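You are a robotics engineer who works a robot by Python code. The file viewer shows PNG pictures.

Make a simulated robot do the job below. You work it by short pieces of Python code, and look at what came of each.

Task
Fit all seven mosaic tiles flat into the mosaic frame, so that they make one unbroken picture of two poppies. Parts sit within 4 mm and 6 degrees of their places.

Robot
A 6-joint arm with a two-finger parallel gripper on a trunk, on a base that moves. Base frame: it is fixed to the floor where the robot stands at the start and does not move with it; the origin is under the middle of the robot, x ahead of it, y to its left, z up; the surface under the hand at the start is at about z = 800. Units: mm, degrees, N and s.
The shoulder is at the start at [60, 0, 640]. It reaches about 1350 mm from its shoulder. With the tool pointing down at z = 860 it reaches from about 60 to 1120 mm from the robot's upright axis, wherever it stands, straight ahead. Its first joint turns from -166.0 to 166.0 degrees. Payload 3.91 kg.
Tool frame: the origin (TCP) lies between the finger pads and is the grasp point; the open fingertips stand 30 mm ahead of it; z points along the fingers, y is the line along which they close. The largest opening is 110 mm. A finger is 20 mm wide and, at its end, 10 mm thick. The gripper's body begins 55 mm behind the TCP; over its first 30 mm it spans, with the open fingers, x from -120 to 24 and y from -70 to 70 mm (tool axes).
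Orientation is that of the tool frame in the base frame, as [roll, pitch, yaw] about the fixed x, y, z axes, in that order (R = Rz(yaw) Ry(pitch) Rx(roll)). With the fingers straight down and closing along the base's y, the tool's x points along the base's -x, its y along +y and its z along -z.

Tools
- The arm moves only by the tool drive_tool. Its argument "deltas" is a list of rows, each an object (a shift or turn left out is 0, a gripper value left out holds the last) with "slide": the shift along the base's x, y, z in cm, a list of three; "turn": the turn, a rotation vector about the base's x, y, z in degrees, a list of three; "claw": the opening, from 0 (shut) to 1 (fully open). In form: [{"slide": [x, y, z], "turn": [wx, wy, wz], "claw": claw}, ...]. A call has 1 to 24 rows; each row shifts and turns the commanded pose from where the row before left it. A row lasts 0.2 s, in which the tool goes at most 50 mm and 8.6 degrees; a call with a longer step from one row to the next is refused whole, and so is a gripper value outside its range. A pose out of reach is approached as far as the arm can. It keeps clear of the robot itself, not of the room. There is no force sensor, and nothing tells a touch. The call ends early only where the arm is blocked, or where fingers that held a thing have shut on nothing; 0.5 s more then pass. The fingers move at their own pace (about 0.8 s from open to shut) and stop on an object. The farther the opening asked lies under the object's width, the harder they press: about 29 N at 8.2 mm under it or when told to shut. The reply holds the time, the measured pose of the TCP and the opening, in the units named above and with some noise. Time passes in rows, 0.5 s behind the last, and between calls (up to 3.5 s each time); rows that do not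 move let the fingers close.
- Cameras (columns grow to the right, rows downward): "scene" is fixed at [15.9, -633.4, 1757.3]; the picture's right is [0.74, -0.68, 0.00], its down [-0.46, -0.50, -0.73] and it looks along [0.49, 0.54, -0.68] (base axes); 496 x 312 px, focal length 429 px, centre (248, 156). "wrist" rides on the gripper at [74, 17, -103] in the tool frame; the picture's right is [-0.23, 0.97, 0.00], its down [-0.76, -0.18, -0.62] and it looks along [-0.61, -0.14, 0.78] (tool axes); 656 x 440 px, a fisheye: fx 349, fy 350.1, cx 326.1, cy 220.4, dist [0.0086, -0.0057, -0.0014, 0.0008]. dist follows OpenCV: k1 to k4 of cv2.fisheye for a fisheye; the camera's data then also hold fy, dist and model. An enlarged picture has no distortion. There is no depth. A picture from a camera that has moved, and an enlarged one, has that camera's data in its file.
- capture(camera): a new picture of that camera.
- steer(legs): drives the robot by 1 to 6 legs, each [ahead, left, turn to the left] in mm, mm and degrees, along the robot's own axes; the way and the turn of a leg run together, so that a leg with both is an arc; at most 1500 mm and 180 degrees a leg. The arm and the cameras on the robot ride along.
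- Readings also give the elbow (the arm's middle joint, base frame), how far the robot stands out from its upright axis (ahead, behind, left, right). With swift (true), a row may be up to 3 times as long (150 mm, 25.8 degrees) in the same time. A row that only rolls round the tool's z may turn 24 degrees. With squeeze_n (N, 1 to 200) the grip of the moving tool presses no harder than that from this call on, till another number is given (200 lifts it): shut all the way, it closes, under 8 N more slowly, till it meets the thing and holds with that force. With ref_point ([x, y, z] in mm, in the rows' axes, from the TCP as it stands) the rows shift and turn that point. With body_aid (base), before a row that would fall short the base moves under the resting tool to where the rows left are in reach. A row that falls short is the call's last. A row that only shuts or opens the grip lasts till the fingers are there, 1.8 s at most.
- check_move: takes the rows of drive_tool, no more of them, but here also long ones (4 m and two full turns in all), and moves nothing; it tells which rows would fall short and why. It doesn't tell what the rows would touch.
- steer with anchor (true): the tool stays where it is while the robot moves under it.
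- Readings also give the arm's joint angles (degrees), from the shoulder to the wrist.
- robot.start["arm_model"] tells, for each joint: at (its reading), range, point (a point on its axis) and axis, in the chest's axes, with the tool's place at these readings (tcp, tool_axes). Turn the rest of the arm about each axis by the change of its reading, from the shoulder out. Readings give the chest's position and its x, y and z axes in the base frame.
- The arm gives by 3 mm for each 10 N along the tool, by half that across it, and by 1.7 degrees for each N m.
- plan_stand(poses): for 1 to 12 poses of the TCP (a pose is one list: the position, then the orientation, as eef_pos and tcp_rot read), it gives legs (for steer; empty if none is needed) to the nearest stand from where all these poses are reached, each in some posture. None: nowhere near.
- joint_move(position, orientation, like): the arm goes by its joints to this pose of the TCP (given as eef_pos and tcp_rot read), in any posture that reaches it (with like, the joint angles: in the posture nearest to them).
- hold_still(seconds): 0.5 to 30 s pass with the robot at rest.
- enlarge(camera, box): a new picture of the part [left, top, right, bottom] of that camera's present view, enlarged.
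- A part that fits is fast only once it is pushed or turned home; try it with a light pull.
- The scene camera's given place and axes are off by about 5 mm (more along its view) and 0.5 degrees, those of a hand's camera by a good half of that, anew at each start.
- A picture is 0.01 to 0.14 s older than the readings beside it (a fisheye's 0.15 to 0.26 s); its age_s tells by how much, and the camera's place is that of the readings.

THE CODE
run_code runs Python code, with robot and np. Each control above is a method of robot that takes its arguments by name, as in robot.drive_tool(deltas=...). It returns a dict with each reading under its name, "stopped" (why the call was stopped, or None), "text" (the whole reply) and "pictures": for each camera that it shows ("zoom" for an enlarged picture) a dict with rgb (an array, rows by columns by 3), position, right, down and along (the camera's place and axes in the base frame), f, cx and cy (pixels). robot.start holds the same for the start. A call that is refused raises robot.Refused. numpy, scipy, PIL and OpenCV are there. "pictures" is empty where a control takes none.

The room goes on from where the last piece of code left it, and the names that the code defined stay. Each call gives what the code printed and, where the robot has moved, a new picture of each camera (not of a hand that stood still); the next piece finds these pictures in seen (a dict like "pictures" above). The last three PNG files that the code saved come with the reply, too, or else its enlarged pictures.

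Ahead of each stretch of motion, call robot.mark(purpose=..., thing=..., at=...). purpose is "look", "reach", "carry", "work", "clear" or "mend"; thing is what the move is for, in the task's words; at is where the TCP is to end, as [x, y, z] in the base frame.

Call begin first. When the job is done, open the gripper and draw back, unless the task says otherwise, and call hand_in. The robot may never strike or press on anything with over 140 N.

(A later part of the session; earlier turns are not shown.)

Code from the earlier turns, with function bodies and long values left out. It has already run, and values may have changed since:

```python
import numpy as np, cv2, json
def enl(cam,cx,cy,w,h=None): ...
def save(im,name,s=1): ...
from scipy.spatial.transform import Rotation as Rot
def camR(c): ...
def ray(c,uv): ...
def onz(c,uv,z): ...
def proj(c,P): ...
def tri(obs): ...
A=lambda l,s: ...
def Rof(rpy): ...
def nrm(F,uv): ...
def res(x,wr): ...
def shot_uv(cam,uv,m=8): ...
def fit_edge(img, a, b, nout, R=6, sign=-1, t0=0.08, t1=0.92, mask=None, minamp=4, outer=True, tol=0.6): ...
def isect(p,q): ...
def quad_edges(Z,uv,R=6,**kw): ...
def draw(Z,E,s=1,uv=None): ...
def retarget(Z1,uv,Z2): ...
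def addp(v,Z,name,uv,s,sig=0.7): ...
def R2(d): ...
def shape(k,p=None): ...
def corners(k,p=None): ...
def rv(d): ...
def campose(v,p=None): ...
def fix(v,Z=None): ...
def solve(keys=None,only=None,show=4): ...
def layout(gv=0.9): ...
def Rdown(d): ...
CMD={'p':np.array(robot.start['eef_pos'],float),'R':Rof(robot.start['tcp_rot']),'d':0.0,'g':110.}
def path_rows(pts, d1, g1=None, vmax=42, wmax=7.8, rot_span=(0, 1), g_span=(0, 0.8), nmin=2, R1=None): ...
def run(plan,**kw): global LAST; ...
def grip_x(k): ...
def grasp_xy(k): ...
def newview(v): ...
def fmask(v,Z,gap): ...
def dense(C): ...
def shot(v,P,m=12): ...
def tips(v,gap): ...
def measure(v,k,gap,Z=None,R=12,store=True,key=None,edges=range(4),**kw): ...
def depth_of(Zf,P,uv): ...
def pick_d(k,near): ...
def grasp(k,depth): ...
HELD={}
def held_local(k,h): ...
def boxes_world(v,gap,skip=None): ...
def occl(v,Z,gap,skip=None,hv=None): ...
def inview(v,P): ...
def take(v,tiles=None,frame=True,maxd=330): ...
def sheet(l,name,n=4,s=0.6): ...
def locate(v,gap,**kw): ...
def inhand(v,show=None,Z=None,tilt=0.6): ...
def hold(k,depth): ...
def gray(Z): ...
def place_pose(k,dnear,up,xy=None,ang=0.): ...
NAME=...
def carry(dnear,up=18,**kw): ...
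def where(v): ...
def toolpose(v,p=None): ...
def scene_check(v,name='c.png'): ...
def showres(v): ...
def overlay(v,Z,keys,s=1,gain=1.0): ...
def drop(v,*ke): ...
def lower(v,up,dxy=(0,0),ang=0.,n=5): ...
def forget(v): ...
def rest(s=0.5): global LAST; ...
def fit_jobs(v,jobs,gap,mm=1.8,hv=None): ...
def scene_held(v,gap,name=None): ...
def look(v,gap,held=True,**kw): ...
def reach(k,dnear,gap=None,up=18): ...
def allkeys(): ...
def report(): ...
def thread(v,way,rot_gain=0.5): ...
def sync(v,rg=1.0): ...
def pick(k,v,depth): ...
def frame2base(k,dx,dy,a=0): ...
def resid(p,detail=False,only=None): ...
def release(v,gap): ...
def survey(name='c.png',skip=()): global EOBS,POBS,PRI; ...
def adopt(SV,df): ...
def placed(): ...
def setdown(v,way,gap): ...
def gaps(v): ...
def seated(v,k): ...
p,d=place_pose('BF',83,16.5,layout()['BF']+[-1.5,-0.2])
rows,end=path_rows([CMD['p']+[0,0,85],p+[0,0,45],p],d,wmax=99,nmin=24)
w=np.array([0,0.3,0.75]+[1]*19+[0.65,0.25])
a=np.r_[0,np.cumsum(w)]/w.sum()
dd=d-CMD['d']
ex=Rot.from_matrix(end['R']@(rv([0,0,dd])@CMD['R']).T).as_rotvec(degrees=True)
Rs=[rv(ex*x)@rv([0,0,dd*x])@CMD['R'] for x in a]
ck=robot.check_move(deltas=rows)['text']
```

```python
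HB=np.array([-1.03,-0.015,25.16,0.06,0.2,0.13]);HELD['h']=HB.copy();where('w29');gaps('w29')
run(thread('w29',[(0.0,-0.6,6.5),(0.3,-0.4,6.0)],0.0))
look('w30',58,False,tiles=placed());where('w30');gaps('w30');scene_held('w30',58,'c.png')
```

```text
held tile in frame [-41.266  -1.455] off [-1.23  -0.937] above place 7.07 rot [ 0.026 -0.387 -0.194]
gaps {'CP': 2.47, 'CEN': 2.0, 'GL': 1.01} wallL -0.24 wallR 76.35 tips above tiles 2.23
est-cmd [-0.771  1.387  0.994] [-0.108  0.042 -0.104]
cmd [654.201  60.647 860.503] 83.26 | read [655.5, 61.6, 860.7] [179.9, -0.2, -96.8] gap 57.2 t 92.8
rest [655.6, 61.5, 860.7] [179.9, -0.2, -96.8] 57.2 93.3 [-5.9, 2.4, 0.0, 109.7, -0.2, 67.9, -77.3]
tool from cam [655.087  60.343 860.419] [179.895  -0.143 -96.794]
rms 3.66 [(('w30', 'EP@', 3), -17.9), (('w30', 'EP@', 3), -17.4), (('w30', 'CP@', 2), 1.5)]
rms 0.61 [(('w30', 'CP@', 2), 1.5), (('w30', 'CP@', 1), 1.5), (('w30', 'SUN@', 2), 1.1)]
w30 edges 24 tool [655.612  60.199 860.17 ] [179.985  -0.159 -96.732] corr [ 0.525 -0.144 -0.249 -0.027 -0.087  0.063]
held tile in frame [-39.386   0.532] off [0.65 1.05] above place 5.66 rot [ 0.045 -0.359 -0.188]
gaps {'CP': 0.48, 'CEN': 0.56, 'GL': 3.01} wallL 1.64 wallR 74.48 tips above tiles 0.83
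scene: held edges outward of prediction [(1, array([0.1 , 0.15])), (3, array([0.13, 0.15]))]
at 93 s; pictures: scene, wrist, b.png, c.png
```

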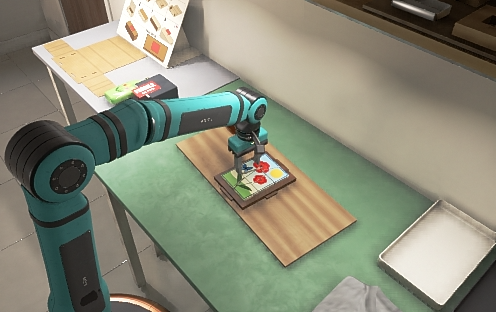

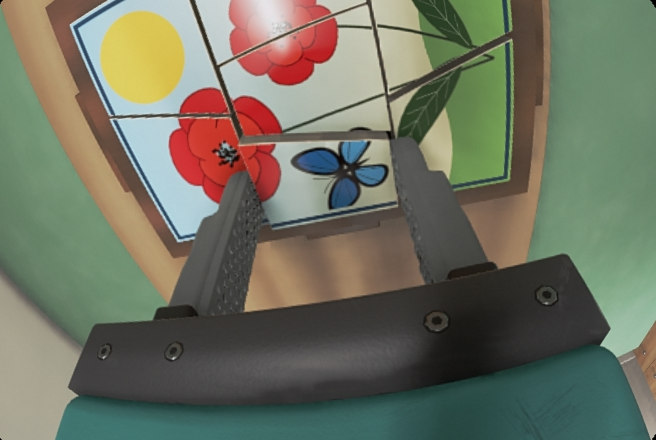

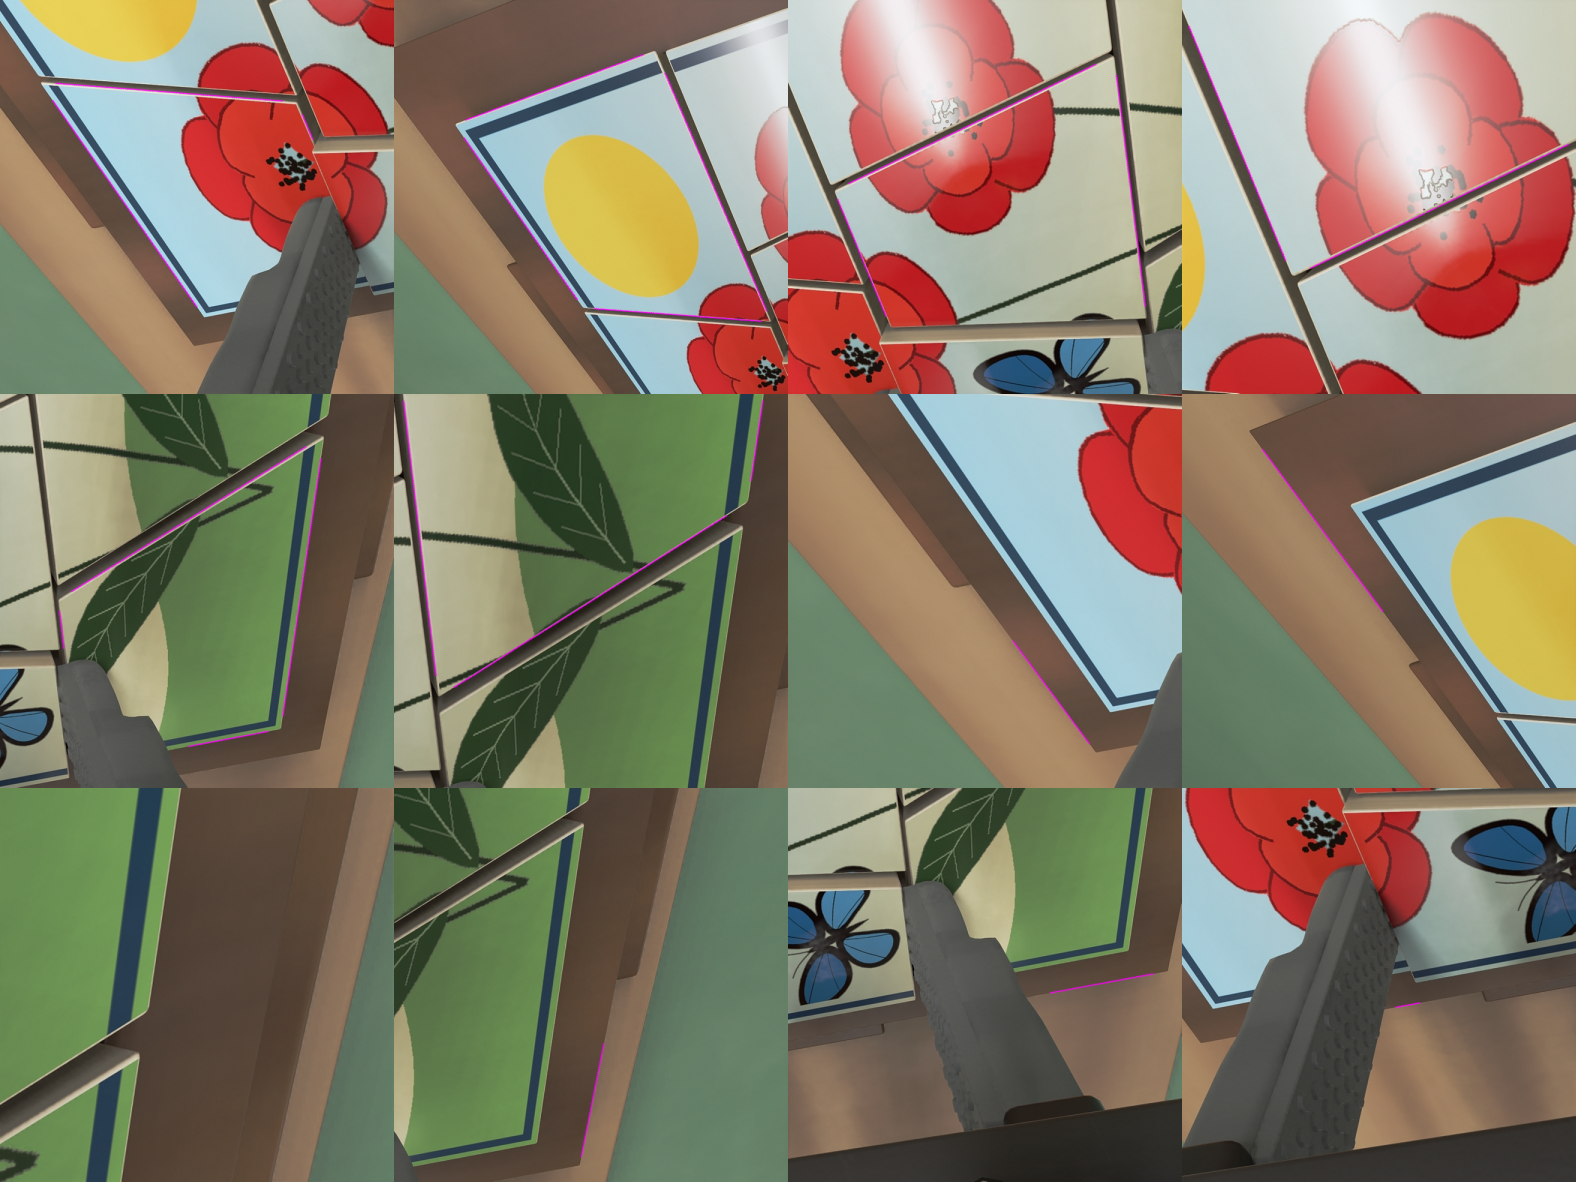

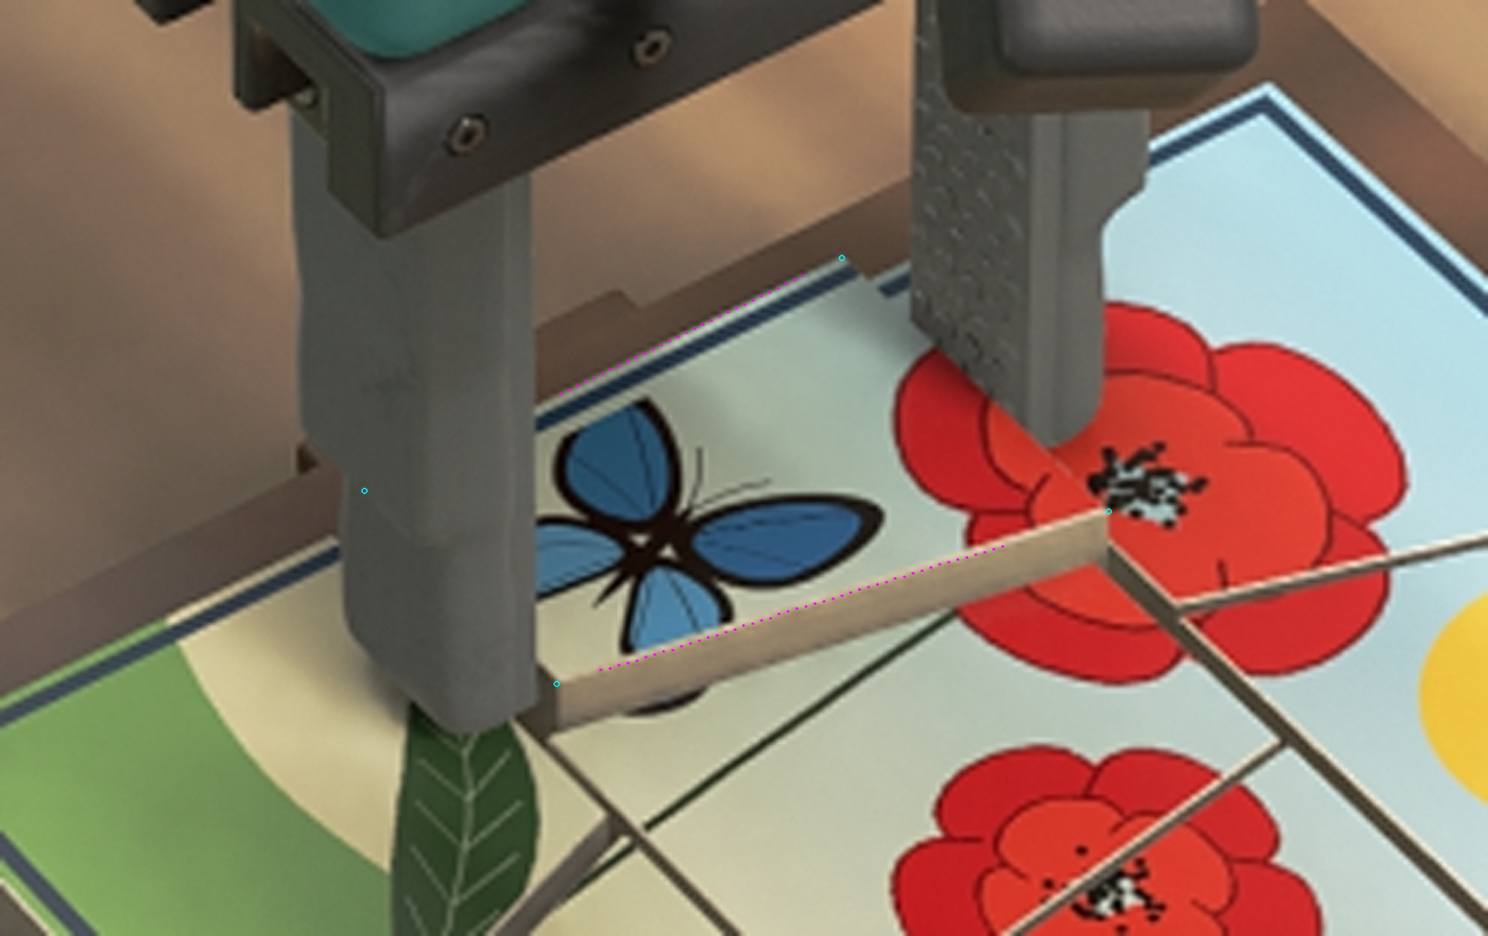

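```python
release('w30',66);seated('w31','BF')
```

```text
est-cmd [ 1.411 -0.447 -0.333] [ 0.025 -0.022  0.006]
cmd [655.612  60.199 860.17 ] 83.27 | read [655.1, 61.7, 860.6] [180.0, -0.3, -96.2] gap 66.5 t 93.8
rest [655.1, 61.7, 860.5] [180.0, -0.3, -96.2] 66.5 94.3 [-5.9, 2.4, 0.0, 109.7, -0.2, 67.9, -77.8]
tool from cam [654.357  60.628 860.164] [179.934  -0.237 -96.222]
rms 3.79 [(('w31', 'EP@', 3), -18.8), (('w31', 'EP@', 3), -18.4), (('w31', 'CEN@', 3), 2.1)]
rms 0.72 [(('w31', 'CEN@', 3), 2.2), (('w31', 'CP@', 2), 1.9), (('w31', 'CP@', 1), 1.4)]
w31 edges 25 tool [655.094  60.387 860.019] [179.918  -0.21  -96.236] corr [ 0.736 -0.241 -0.145  0.028  0.014 -0.015]
rms 4.63 [(('w31', 'BF@', 0), -9.7), (('w31', 'BF@', 0), -8.7), (('w31', 'BF@', 2), -0.6), (('w31', 'BF@', 1), 0.5)]
rms 0.97 [(('w31', 'BF@', 0), 1.6), (('w31', 'BF@', 0), 1.3), (('w31', 'BF@', 2), 1.1), (('w31', 'BF@', 2), 0.9)]
CP off [0.257 0.198] ang 0.11
SUN off [ 0.33 -0.28] ang 0.29
BF off [0.689 1.145] ang -0.05
CEN off [ 0.12 -0.94] ang 0.08
EP off [-0.1  -0.63] ang -0.07
GL off [-0.82 -0.54] ang -0.13
GR off [ 1.102 -0.788] ang 0.02
frame [650.627  22.095 -96.674 121.168 169.259 151.903 199.895 821.586   4.852] zp [829.343] zt [821.366] ws [ 0.46   1.126  6.545 -0.271 -0.066  0.056]
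at 94 s; pictures: scene, wrist, a.png, c.png
```

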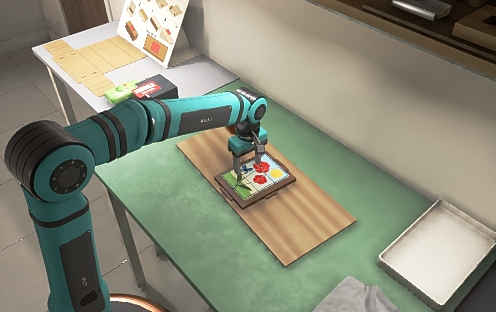

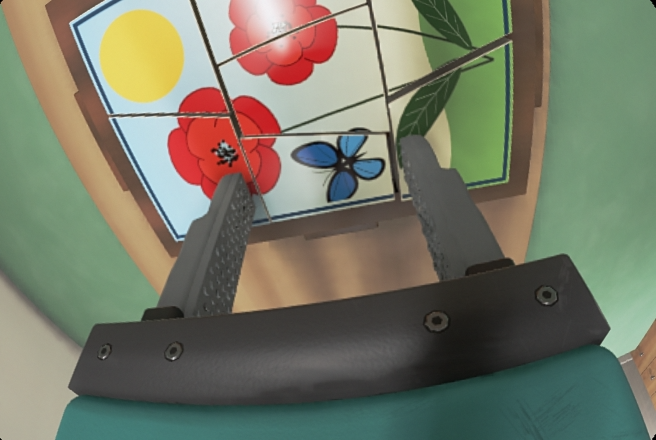

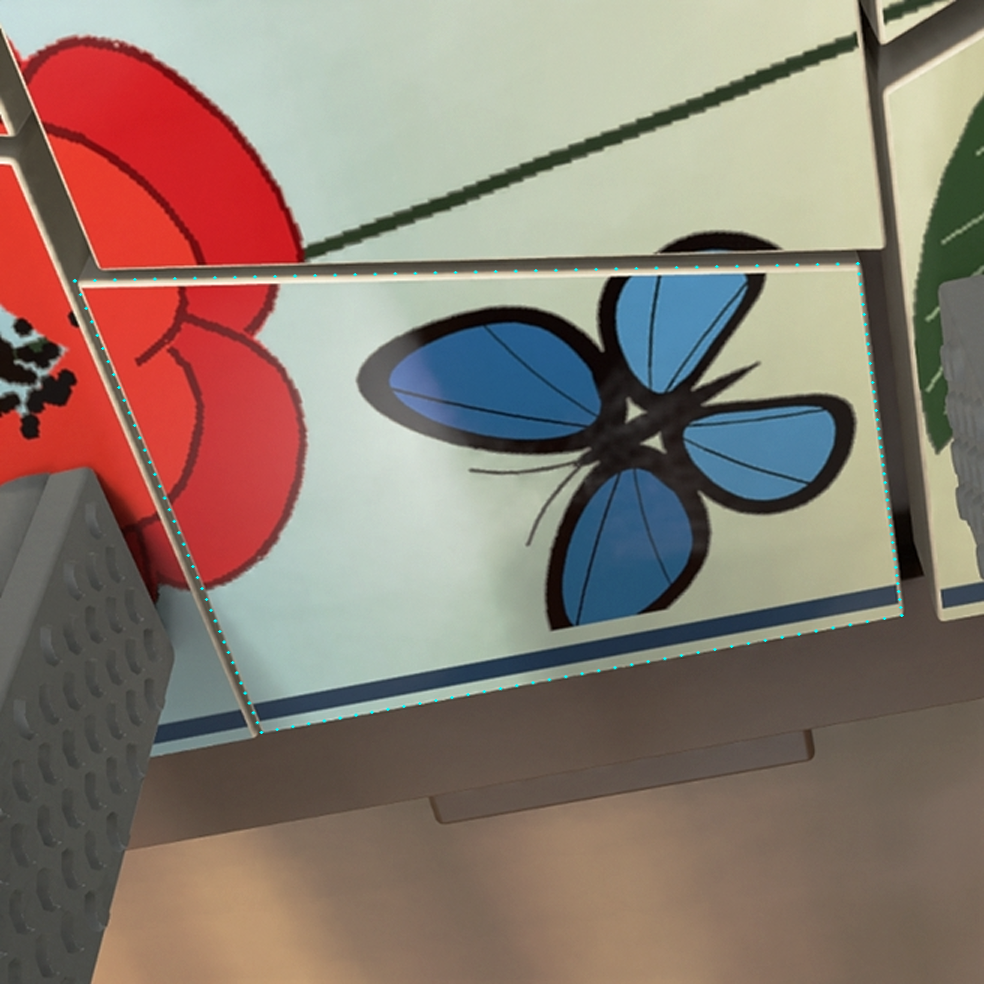

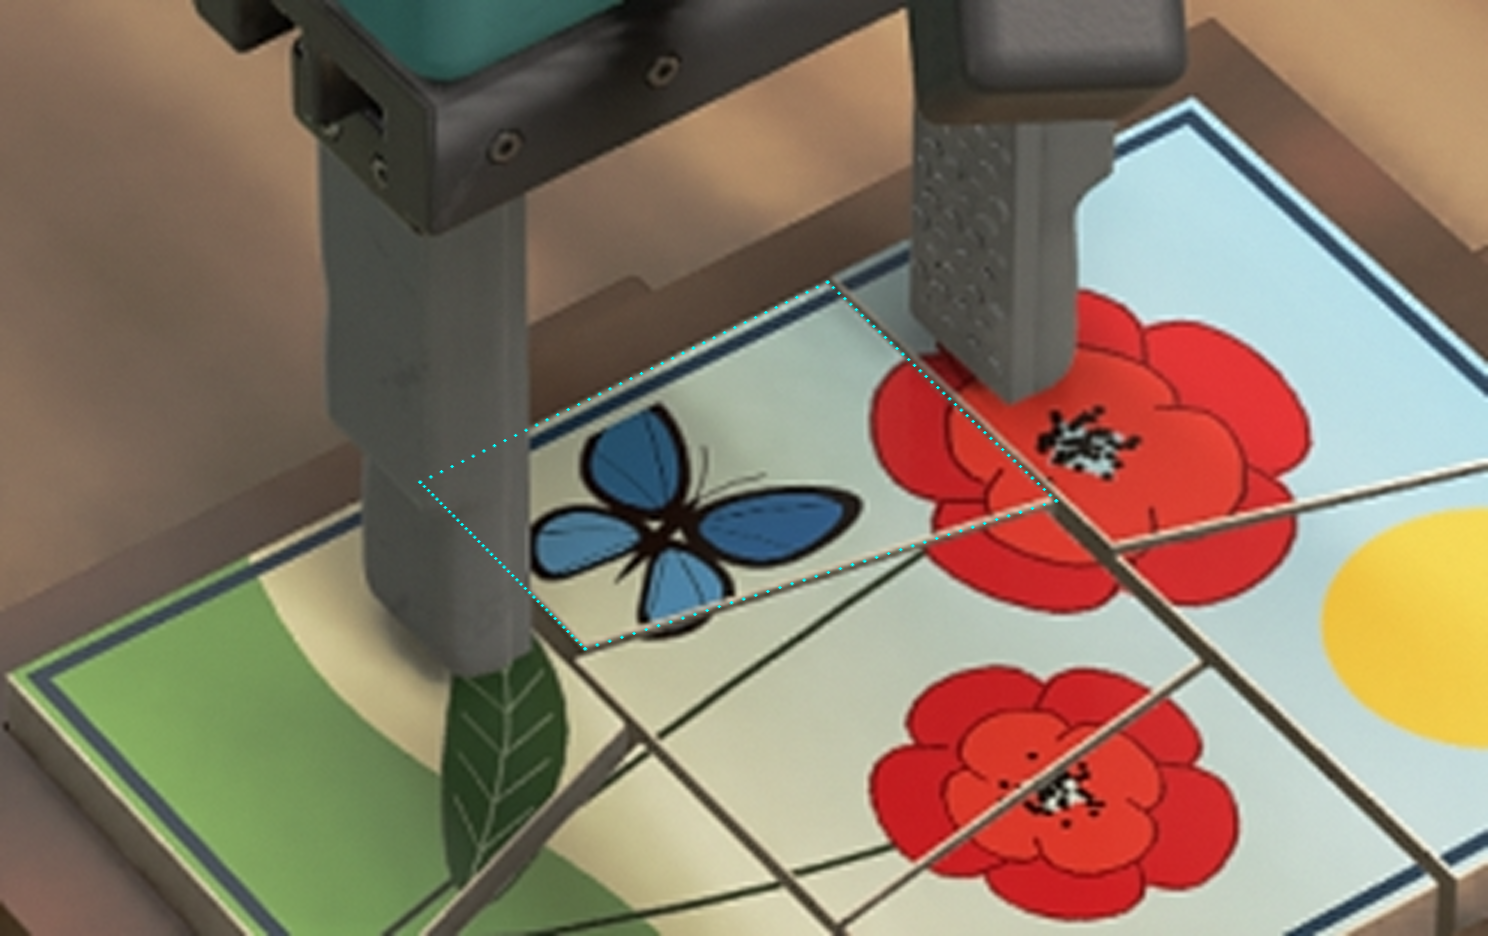

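```python
p=CMD['p']+[-30,50,170]
robot.mark(purpose='clear',thing='mosaic frame',at=[float(x) for x in p])
run(path_rows([CMD['p']+[0,0,100],p],CMD['d'],110,g_span=(0.4,0.41),nmin=7))
rest()
SV=survey('c.png')
Z=shot('scene',corners('FO'),3);save(Z,'a.png',3)
newview('w32');locate('w32',110,tiles=placed(),maxd=500);showres('w32')
save(shot('w32',dense(corners('FO')),6),'b.png',1.5)
```

```text
cmd [ 625.612  110.199 1030.17 ] 83.27 | read [622.7, 111.5, 1028.7] [180.0, -0.3, -96.2] gap 109.6 t 96.3
rest [622.8, 111.0, 1028.7] [-179.9, 0.0, -96.3] 109.6 96.8 [-11.2, -2.5, 0.0, 97.1, 0.1, 85.1, -72.6]
survey: frame moved [ 0.026 -0.03   0.002] big res []
CP off [0.325 0.21 ] ang 0.05
SUN off [ 0.282 -0.322] ang 0.33
BF off [0.557 0.892] ang -0.08
CEN off [ 0.147 -0.878] ang -0.05
EP off [-0.086 -0.595] ang -0.03
GL off [-0.873 -0.534] ang -0.13
GR off [ 1.109 -0.784] ang 0.02
frame [650.653  22.065 -96.672 121.168 169.259 151.903 199.895 821.586   4.852] zp [829.343] zt [821.366] ws [ 0.46   1.126  6.545 -0.271 -0.066  0.056]
tool from cam [ 622.191  110.926 1028.579] [-179.931    0.067  -96.275]
rms 0.73 [(('w32', 'BF@', 2), -1.8), (('w32', 'BF@', 2), -1.3), (('w32', 'FO', 3), -1.1)]
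rms 0.75 [(('w32', 'BF@', 2), -1.8), (('w32', 'BF@', 2), -1.3), (('w32', 'FO', 3), -1.1)]
w32 edges 15 tool [ 622.507  111.055 1028.445] [179.985  -0.087 -96.234] corr [ 0.316  0.129 -0.134 -0.144  0.101  0.041]
[('CP@', 0, -0.2), ('CP@', 0, 0.7), ('CP@', 1, -0.6), ('CP@', 1, 0.9), ('CP@', 2, -0.1), ('CP@', 2, 0.5), ('CP@', 3, -0.5), ('CP@', 3, 0.0), ('BF@', 0, 0.6), ('BF@', 0, 1.0), ('BF@', 1, -0.8), ('BF@', 1, -0.7), ('BF@', 2, -1.8), ('BF@', 2, -1.3), ('BF@', 3, 0.7), ('BF@', 3, 0.3), ('GL@', 0, -0.9), ('GL@', 0, -0.6), ('GL@', 2, 0.7), ('GL@', 2, 0.7), ('GL@', 3, 0.3), ('GL@', 3, 0.7), ('FO', 0, -0.6), ('FO', 0, -0.6), ('FO', 3, -1.0), ('FO', 3, -0.9), ('FI', 3, -0.0), ('FI', 3, 0.1), ('FO', 3, -1.1), ('FO', 3, -0.8)]
at 97 s; pictures: scene, wrist, c.png, a.png, b.png
```

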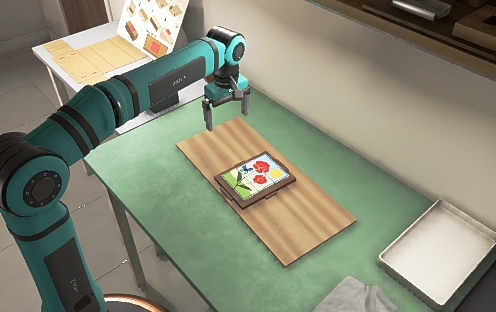

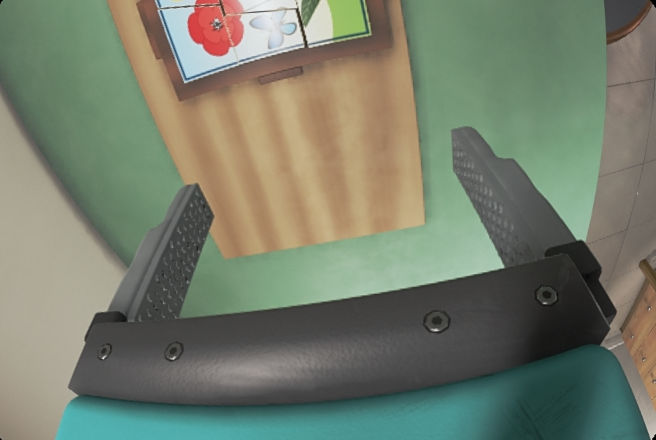

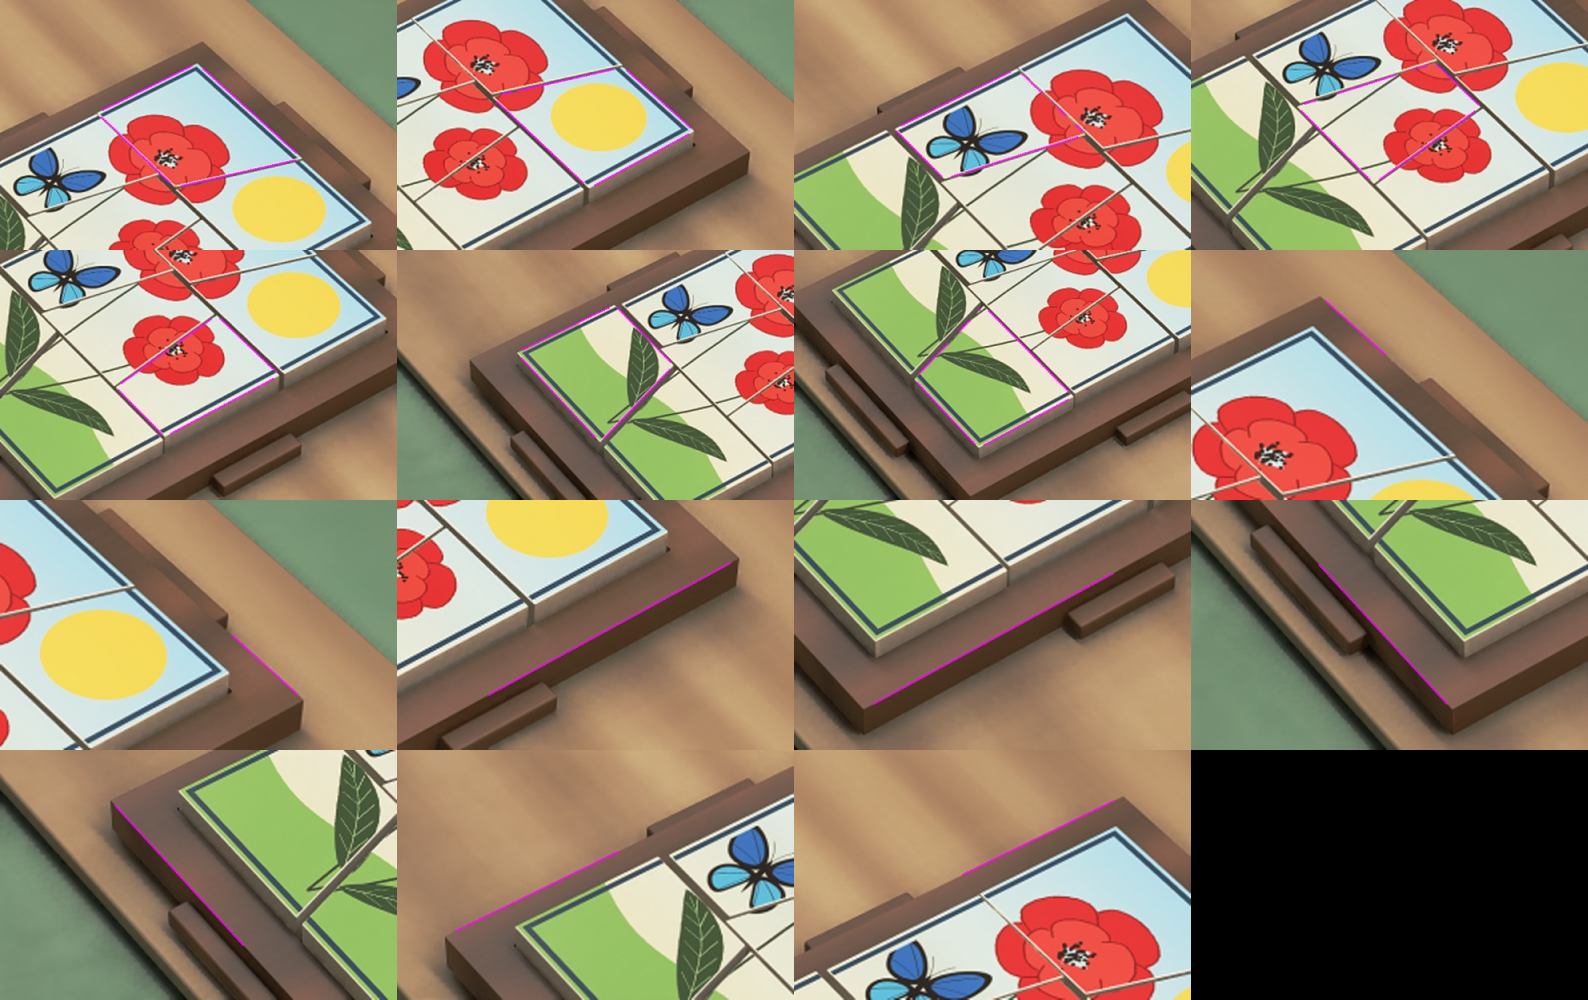

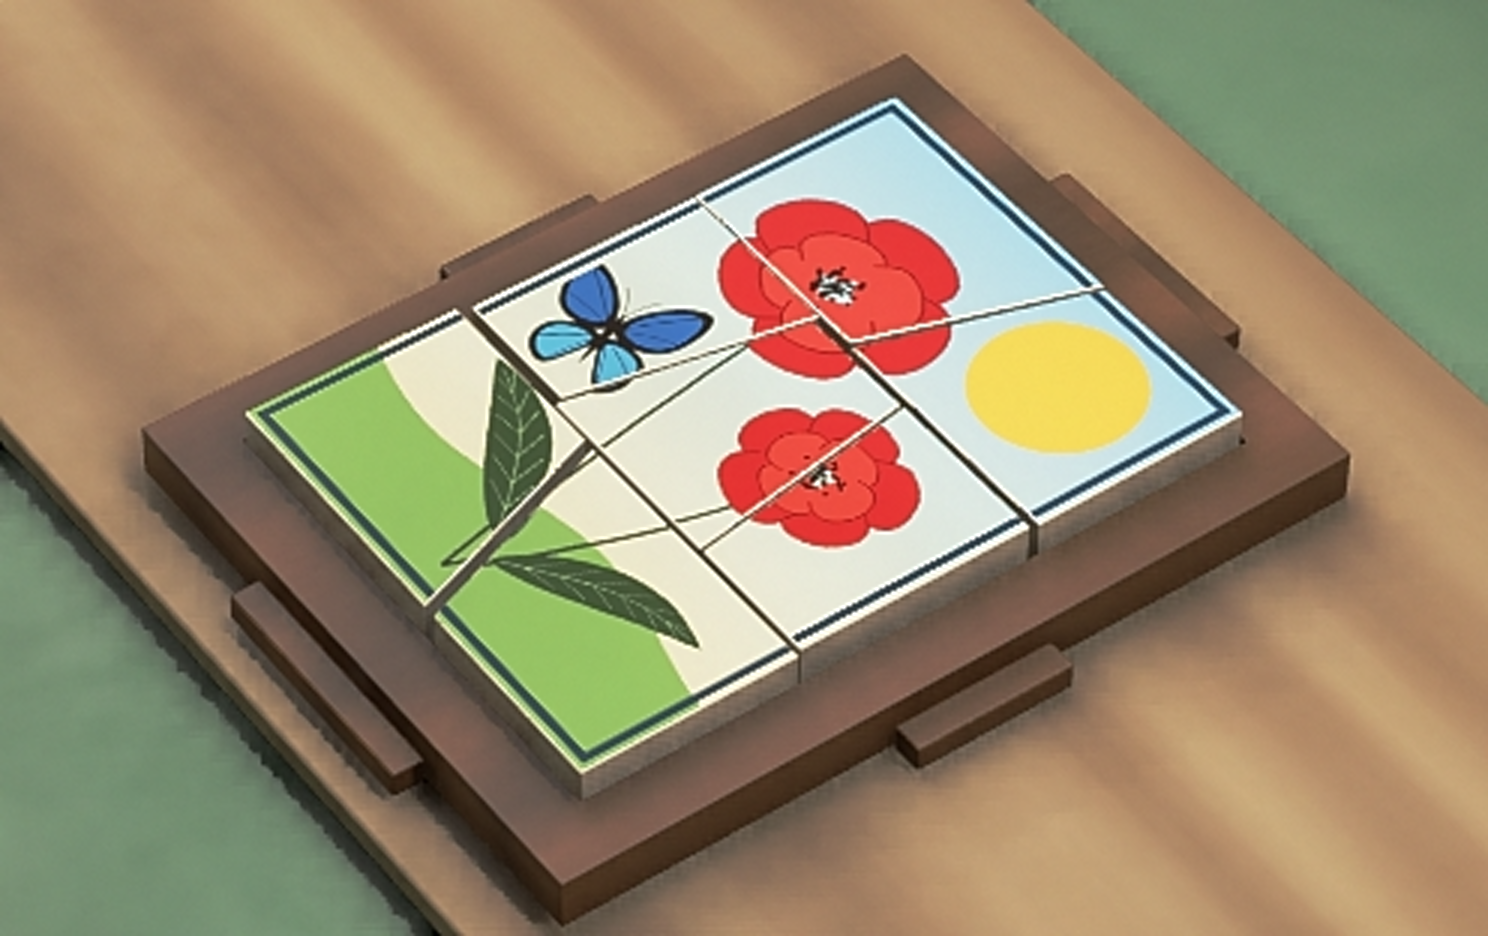

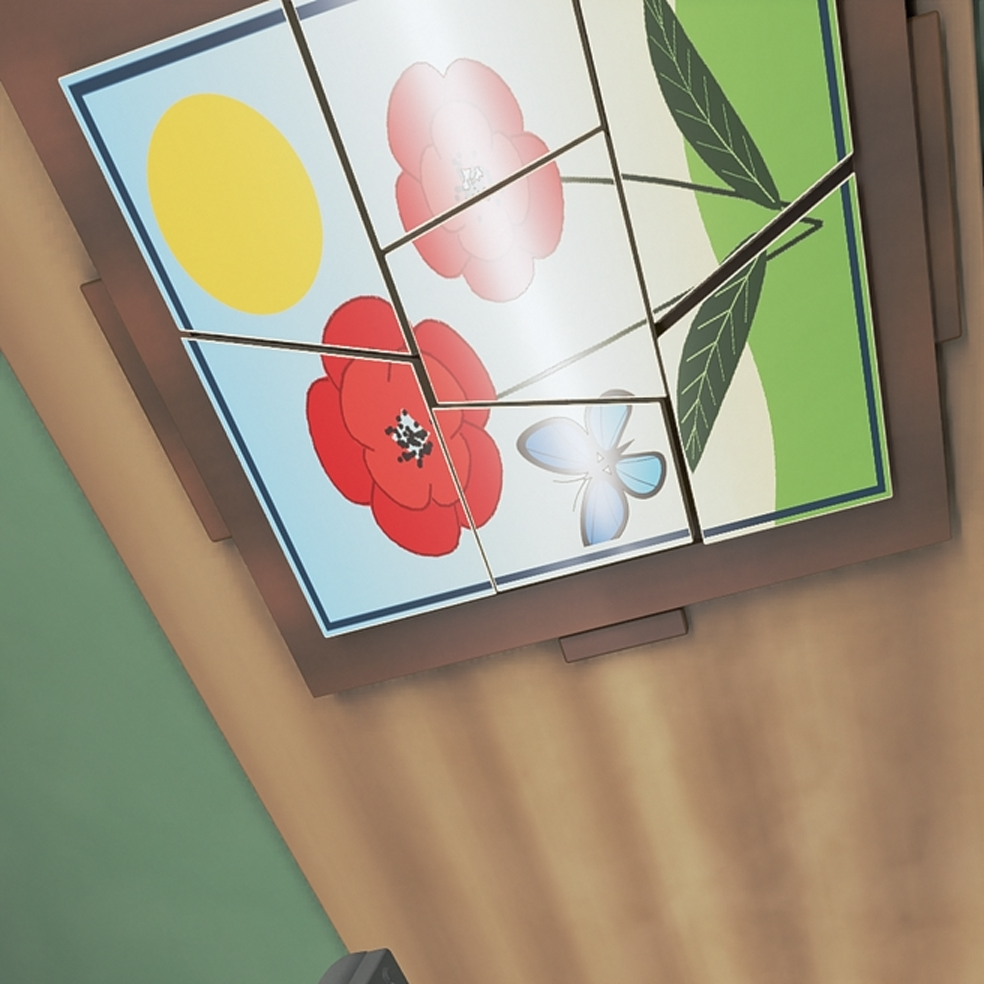

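Request:
hand_in()

```text
Handed in.
```

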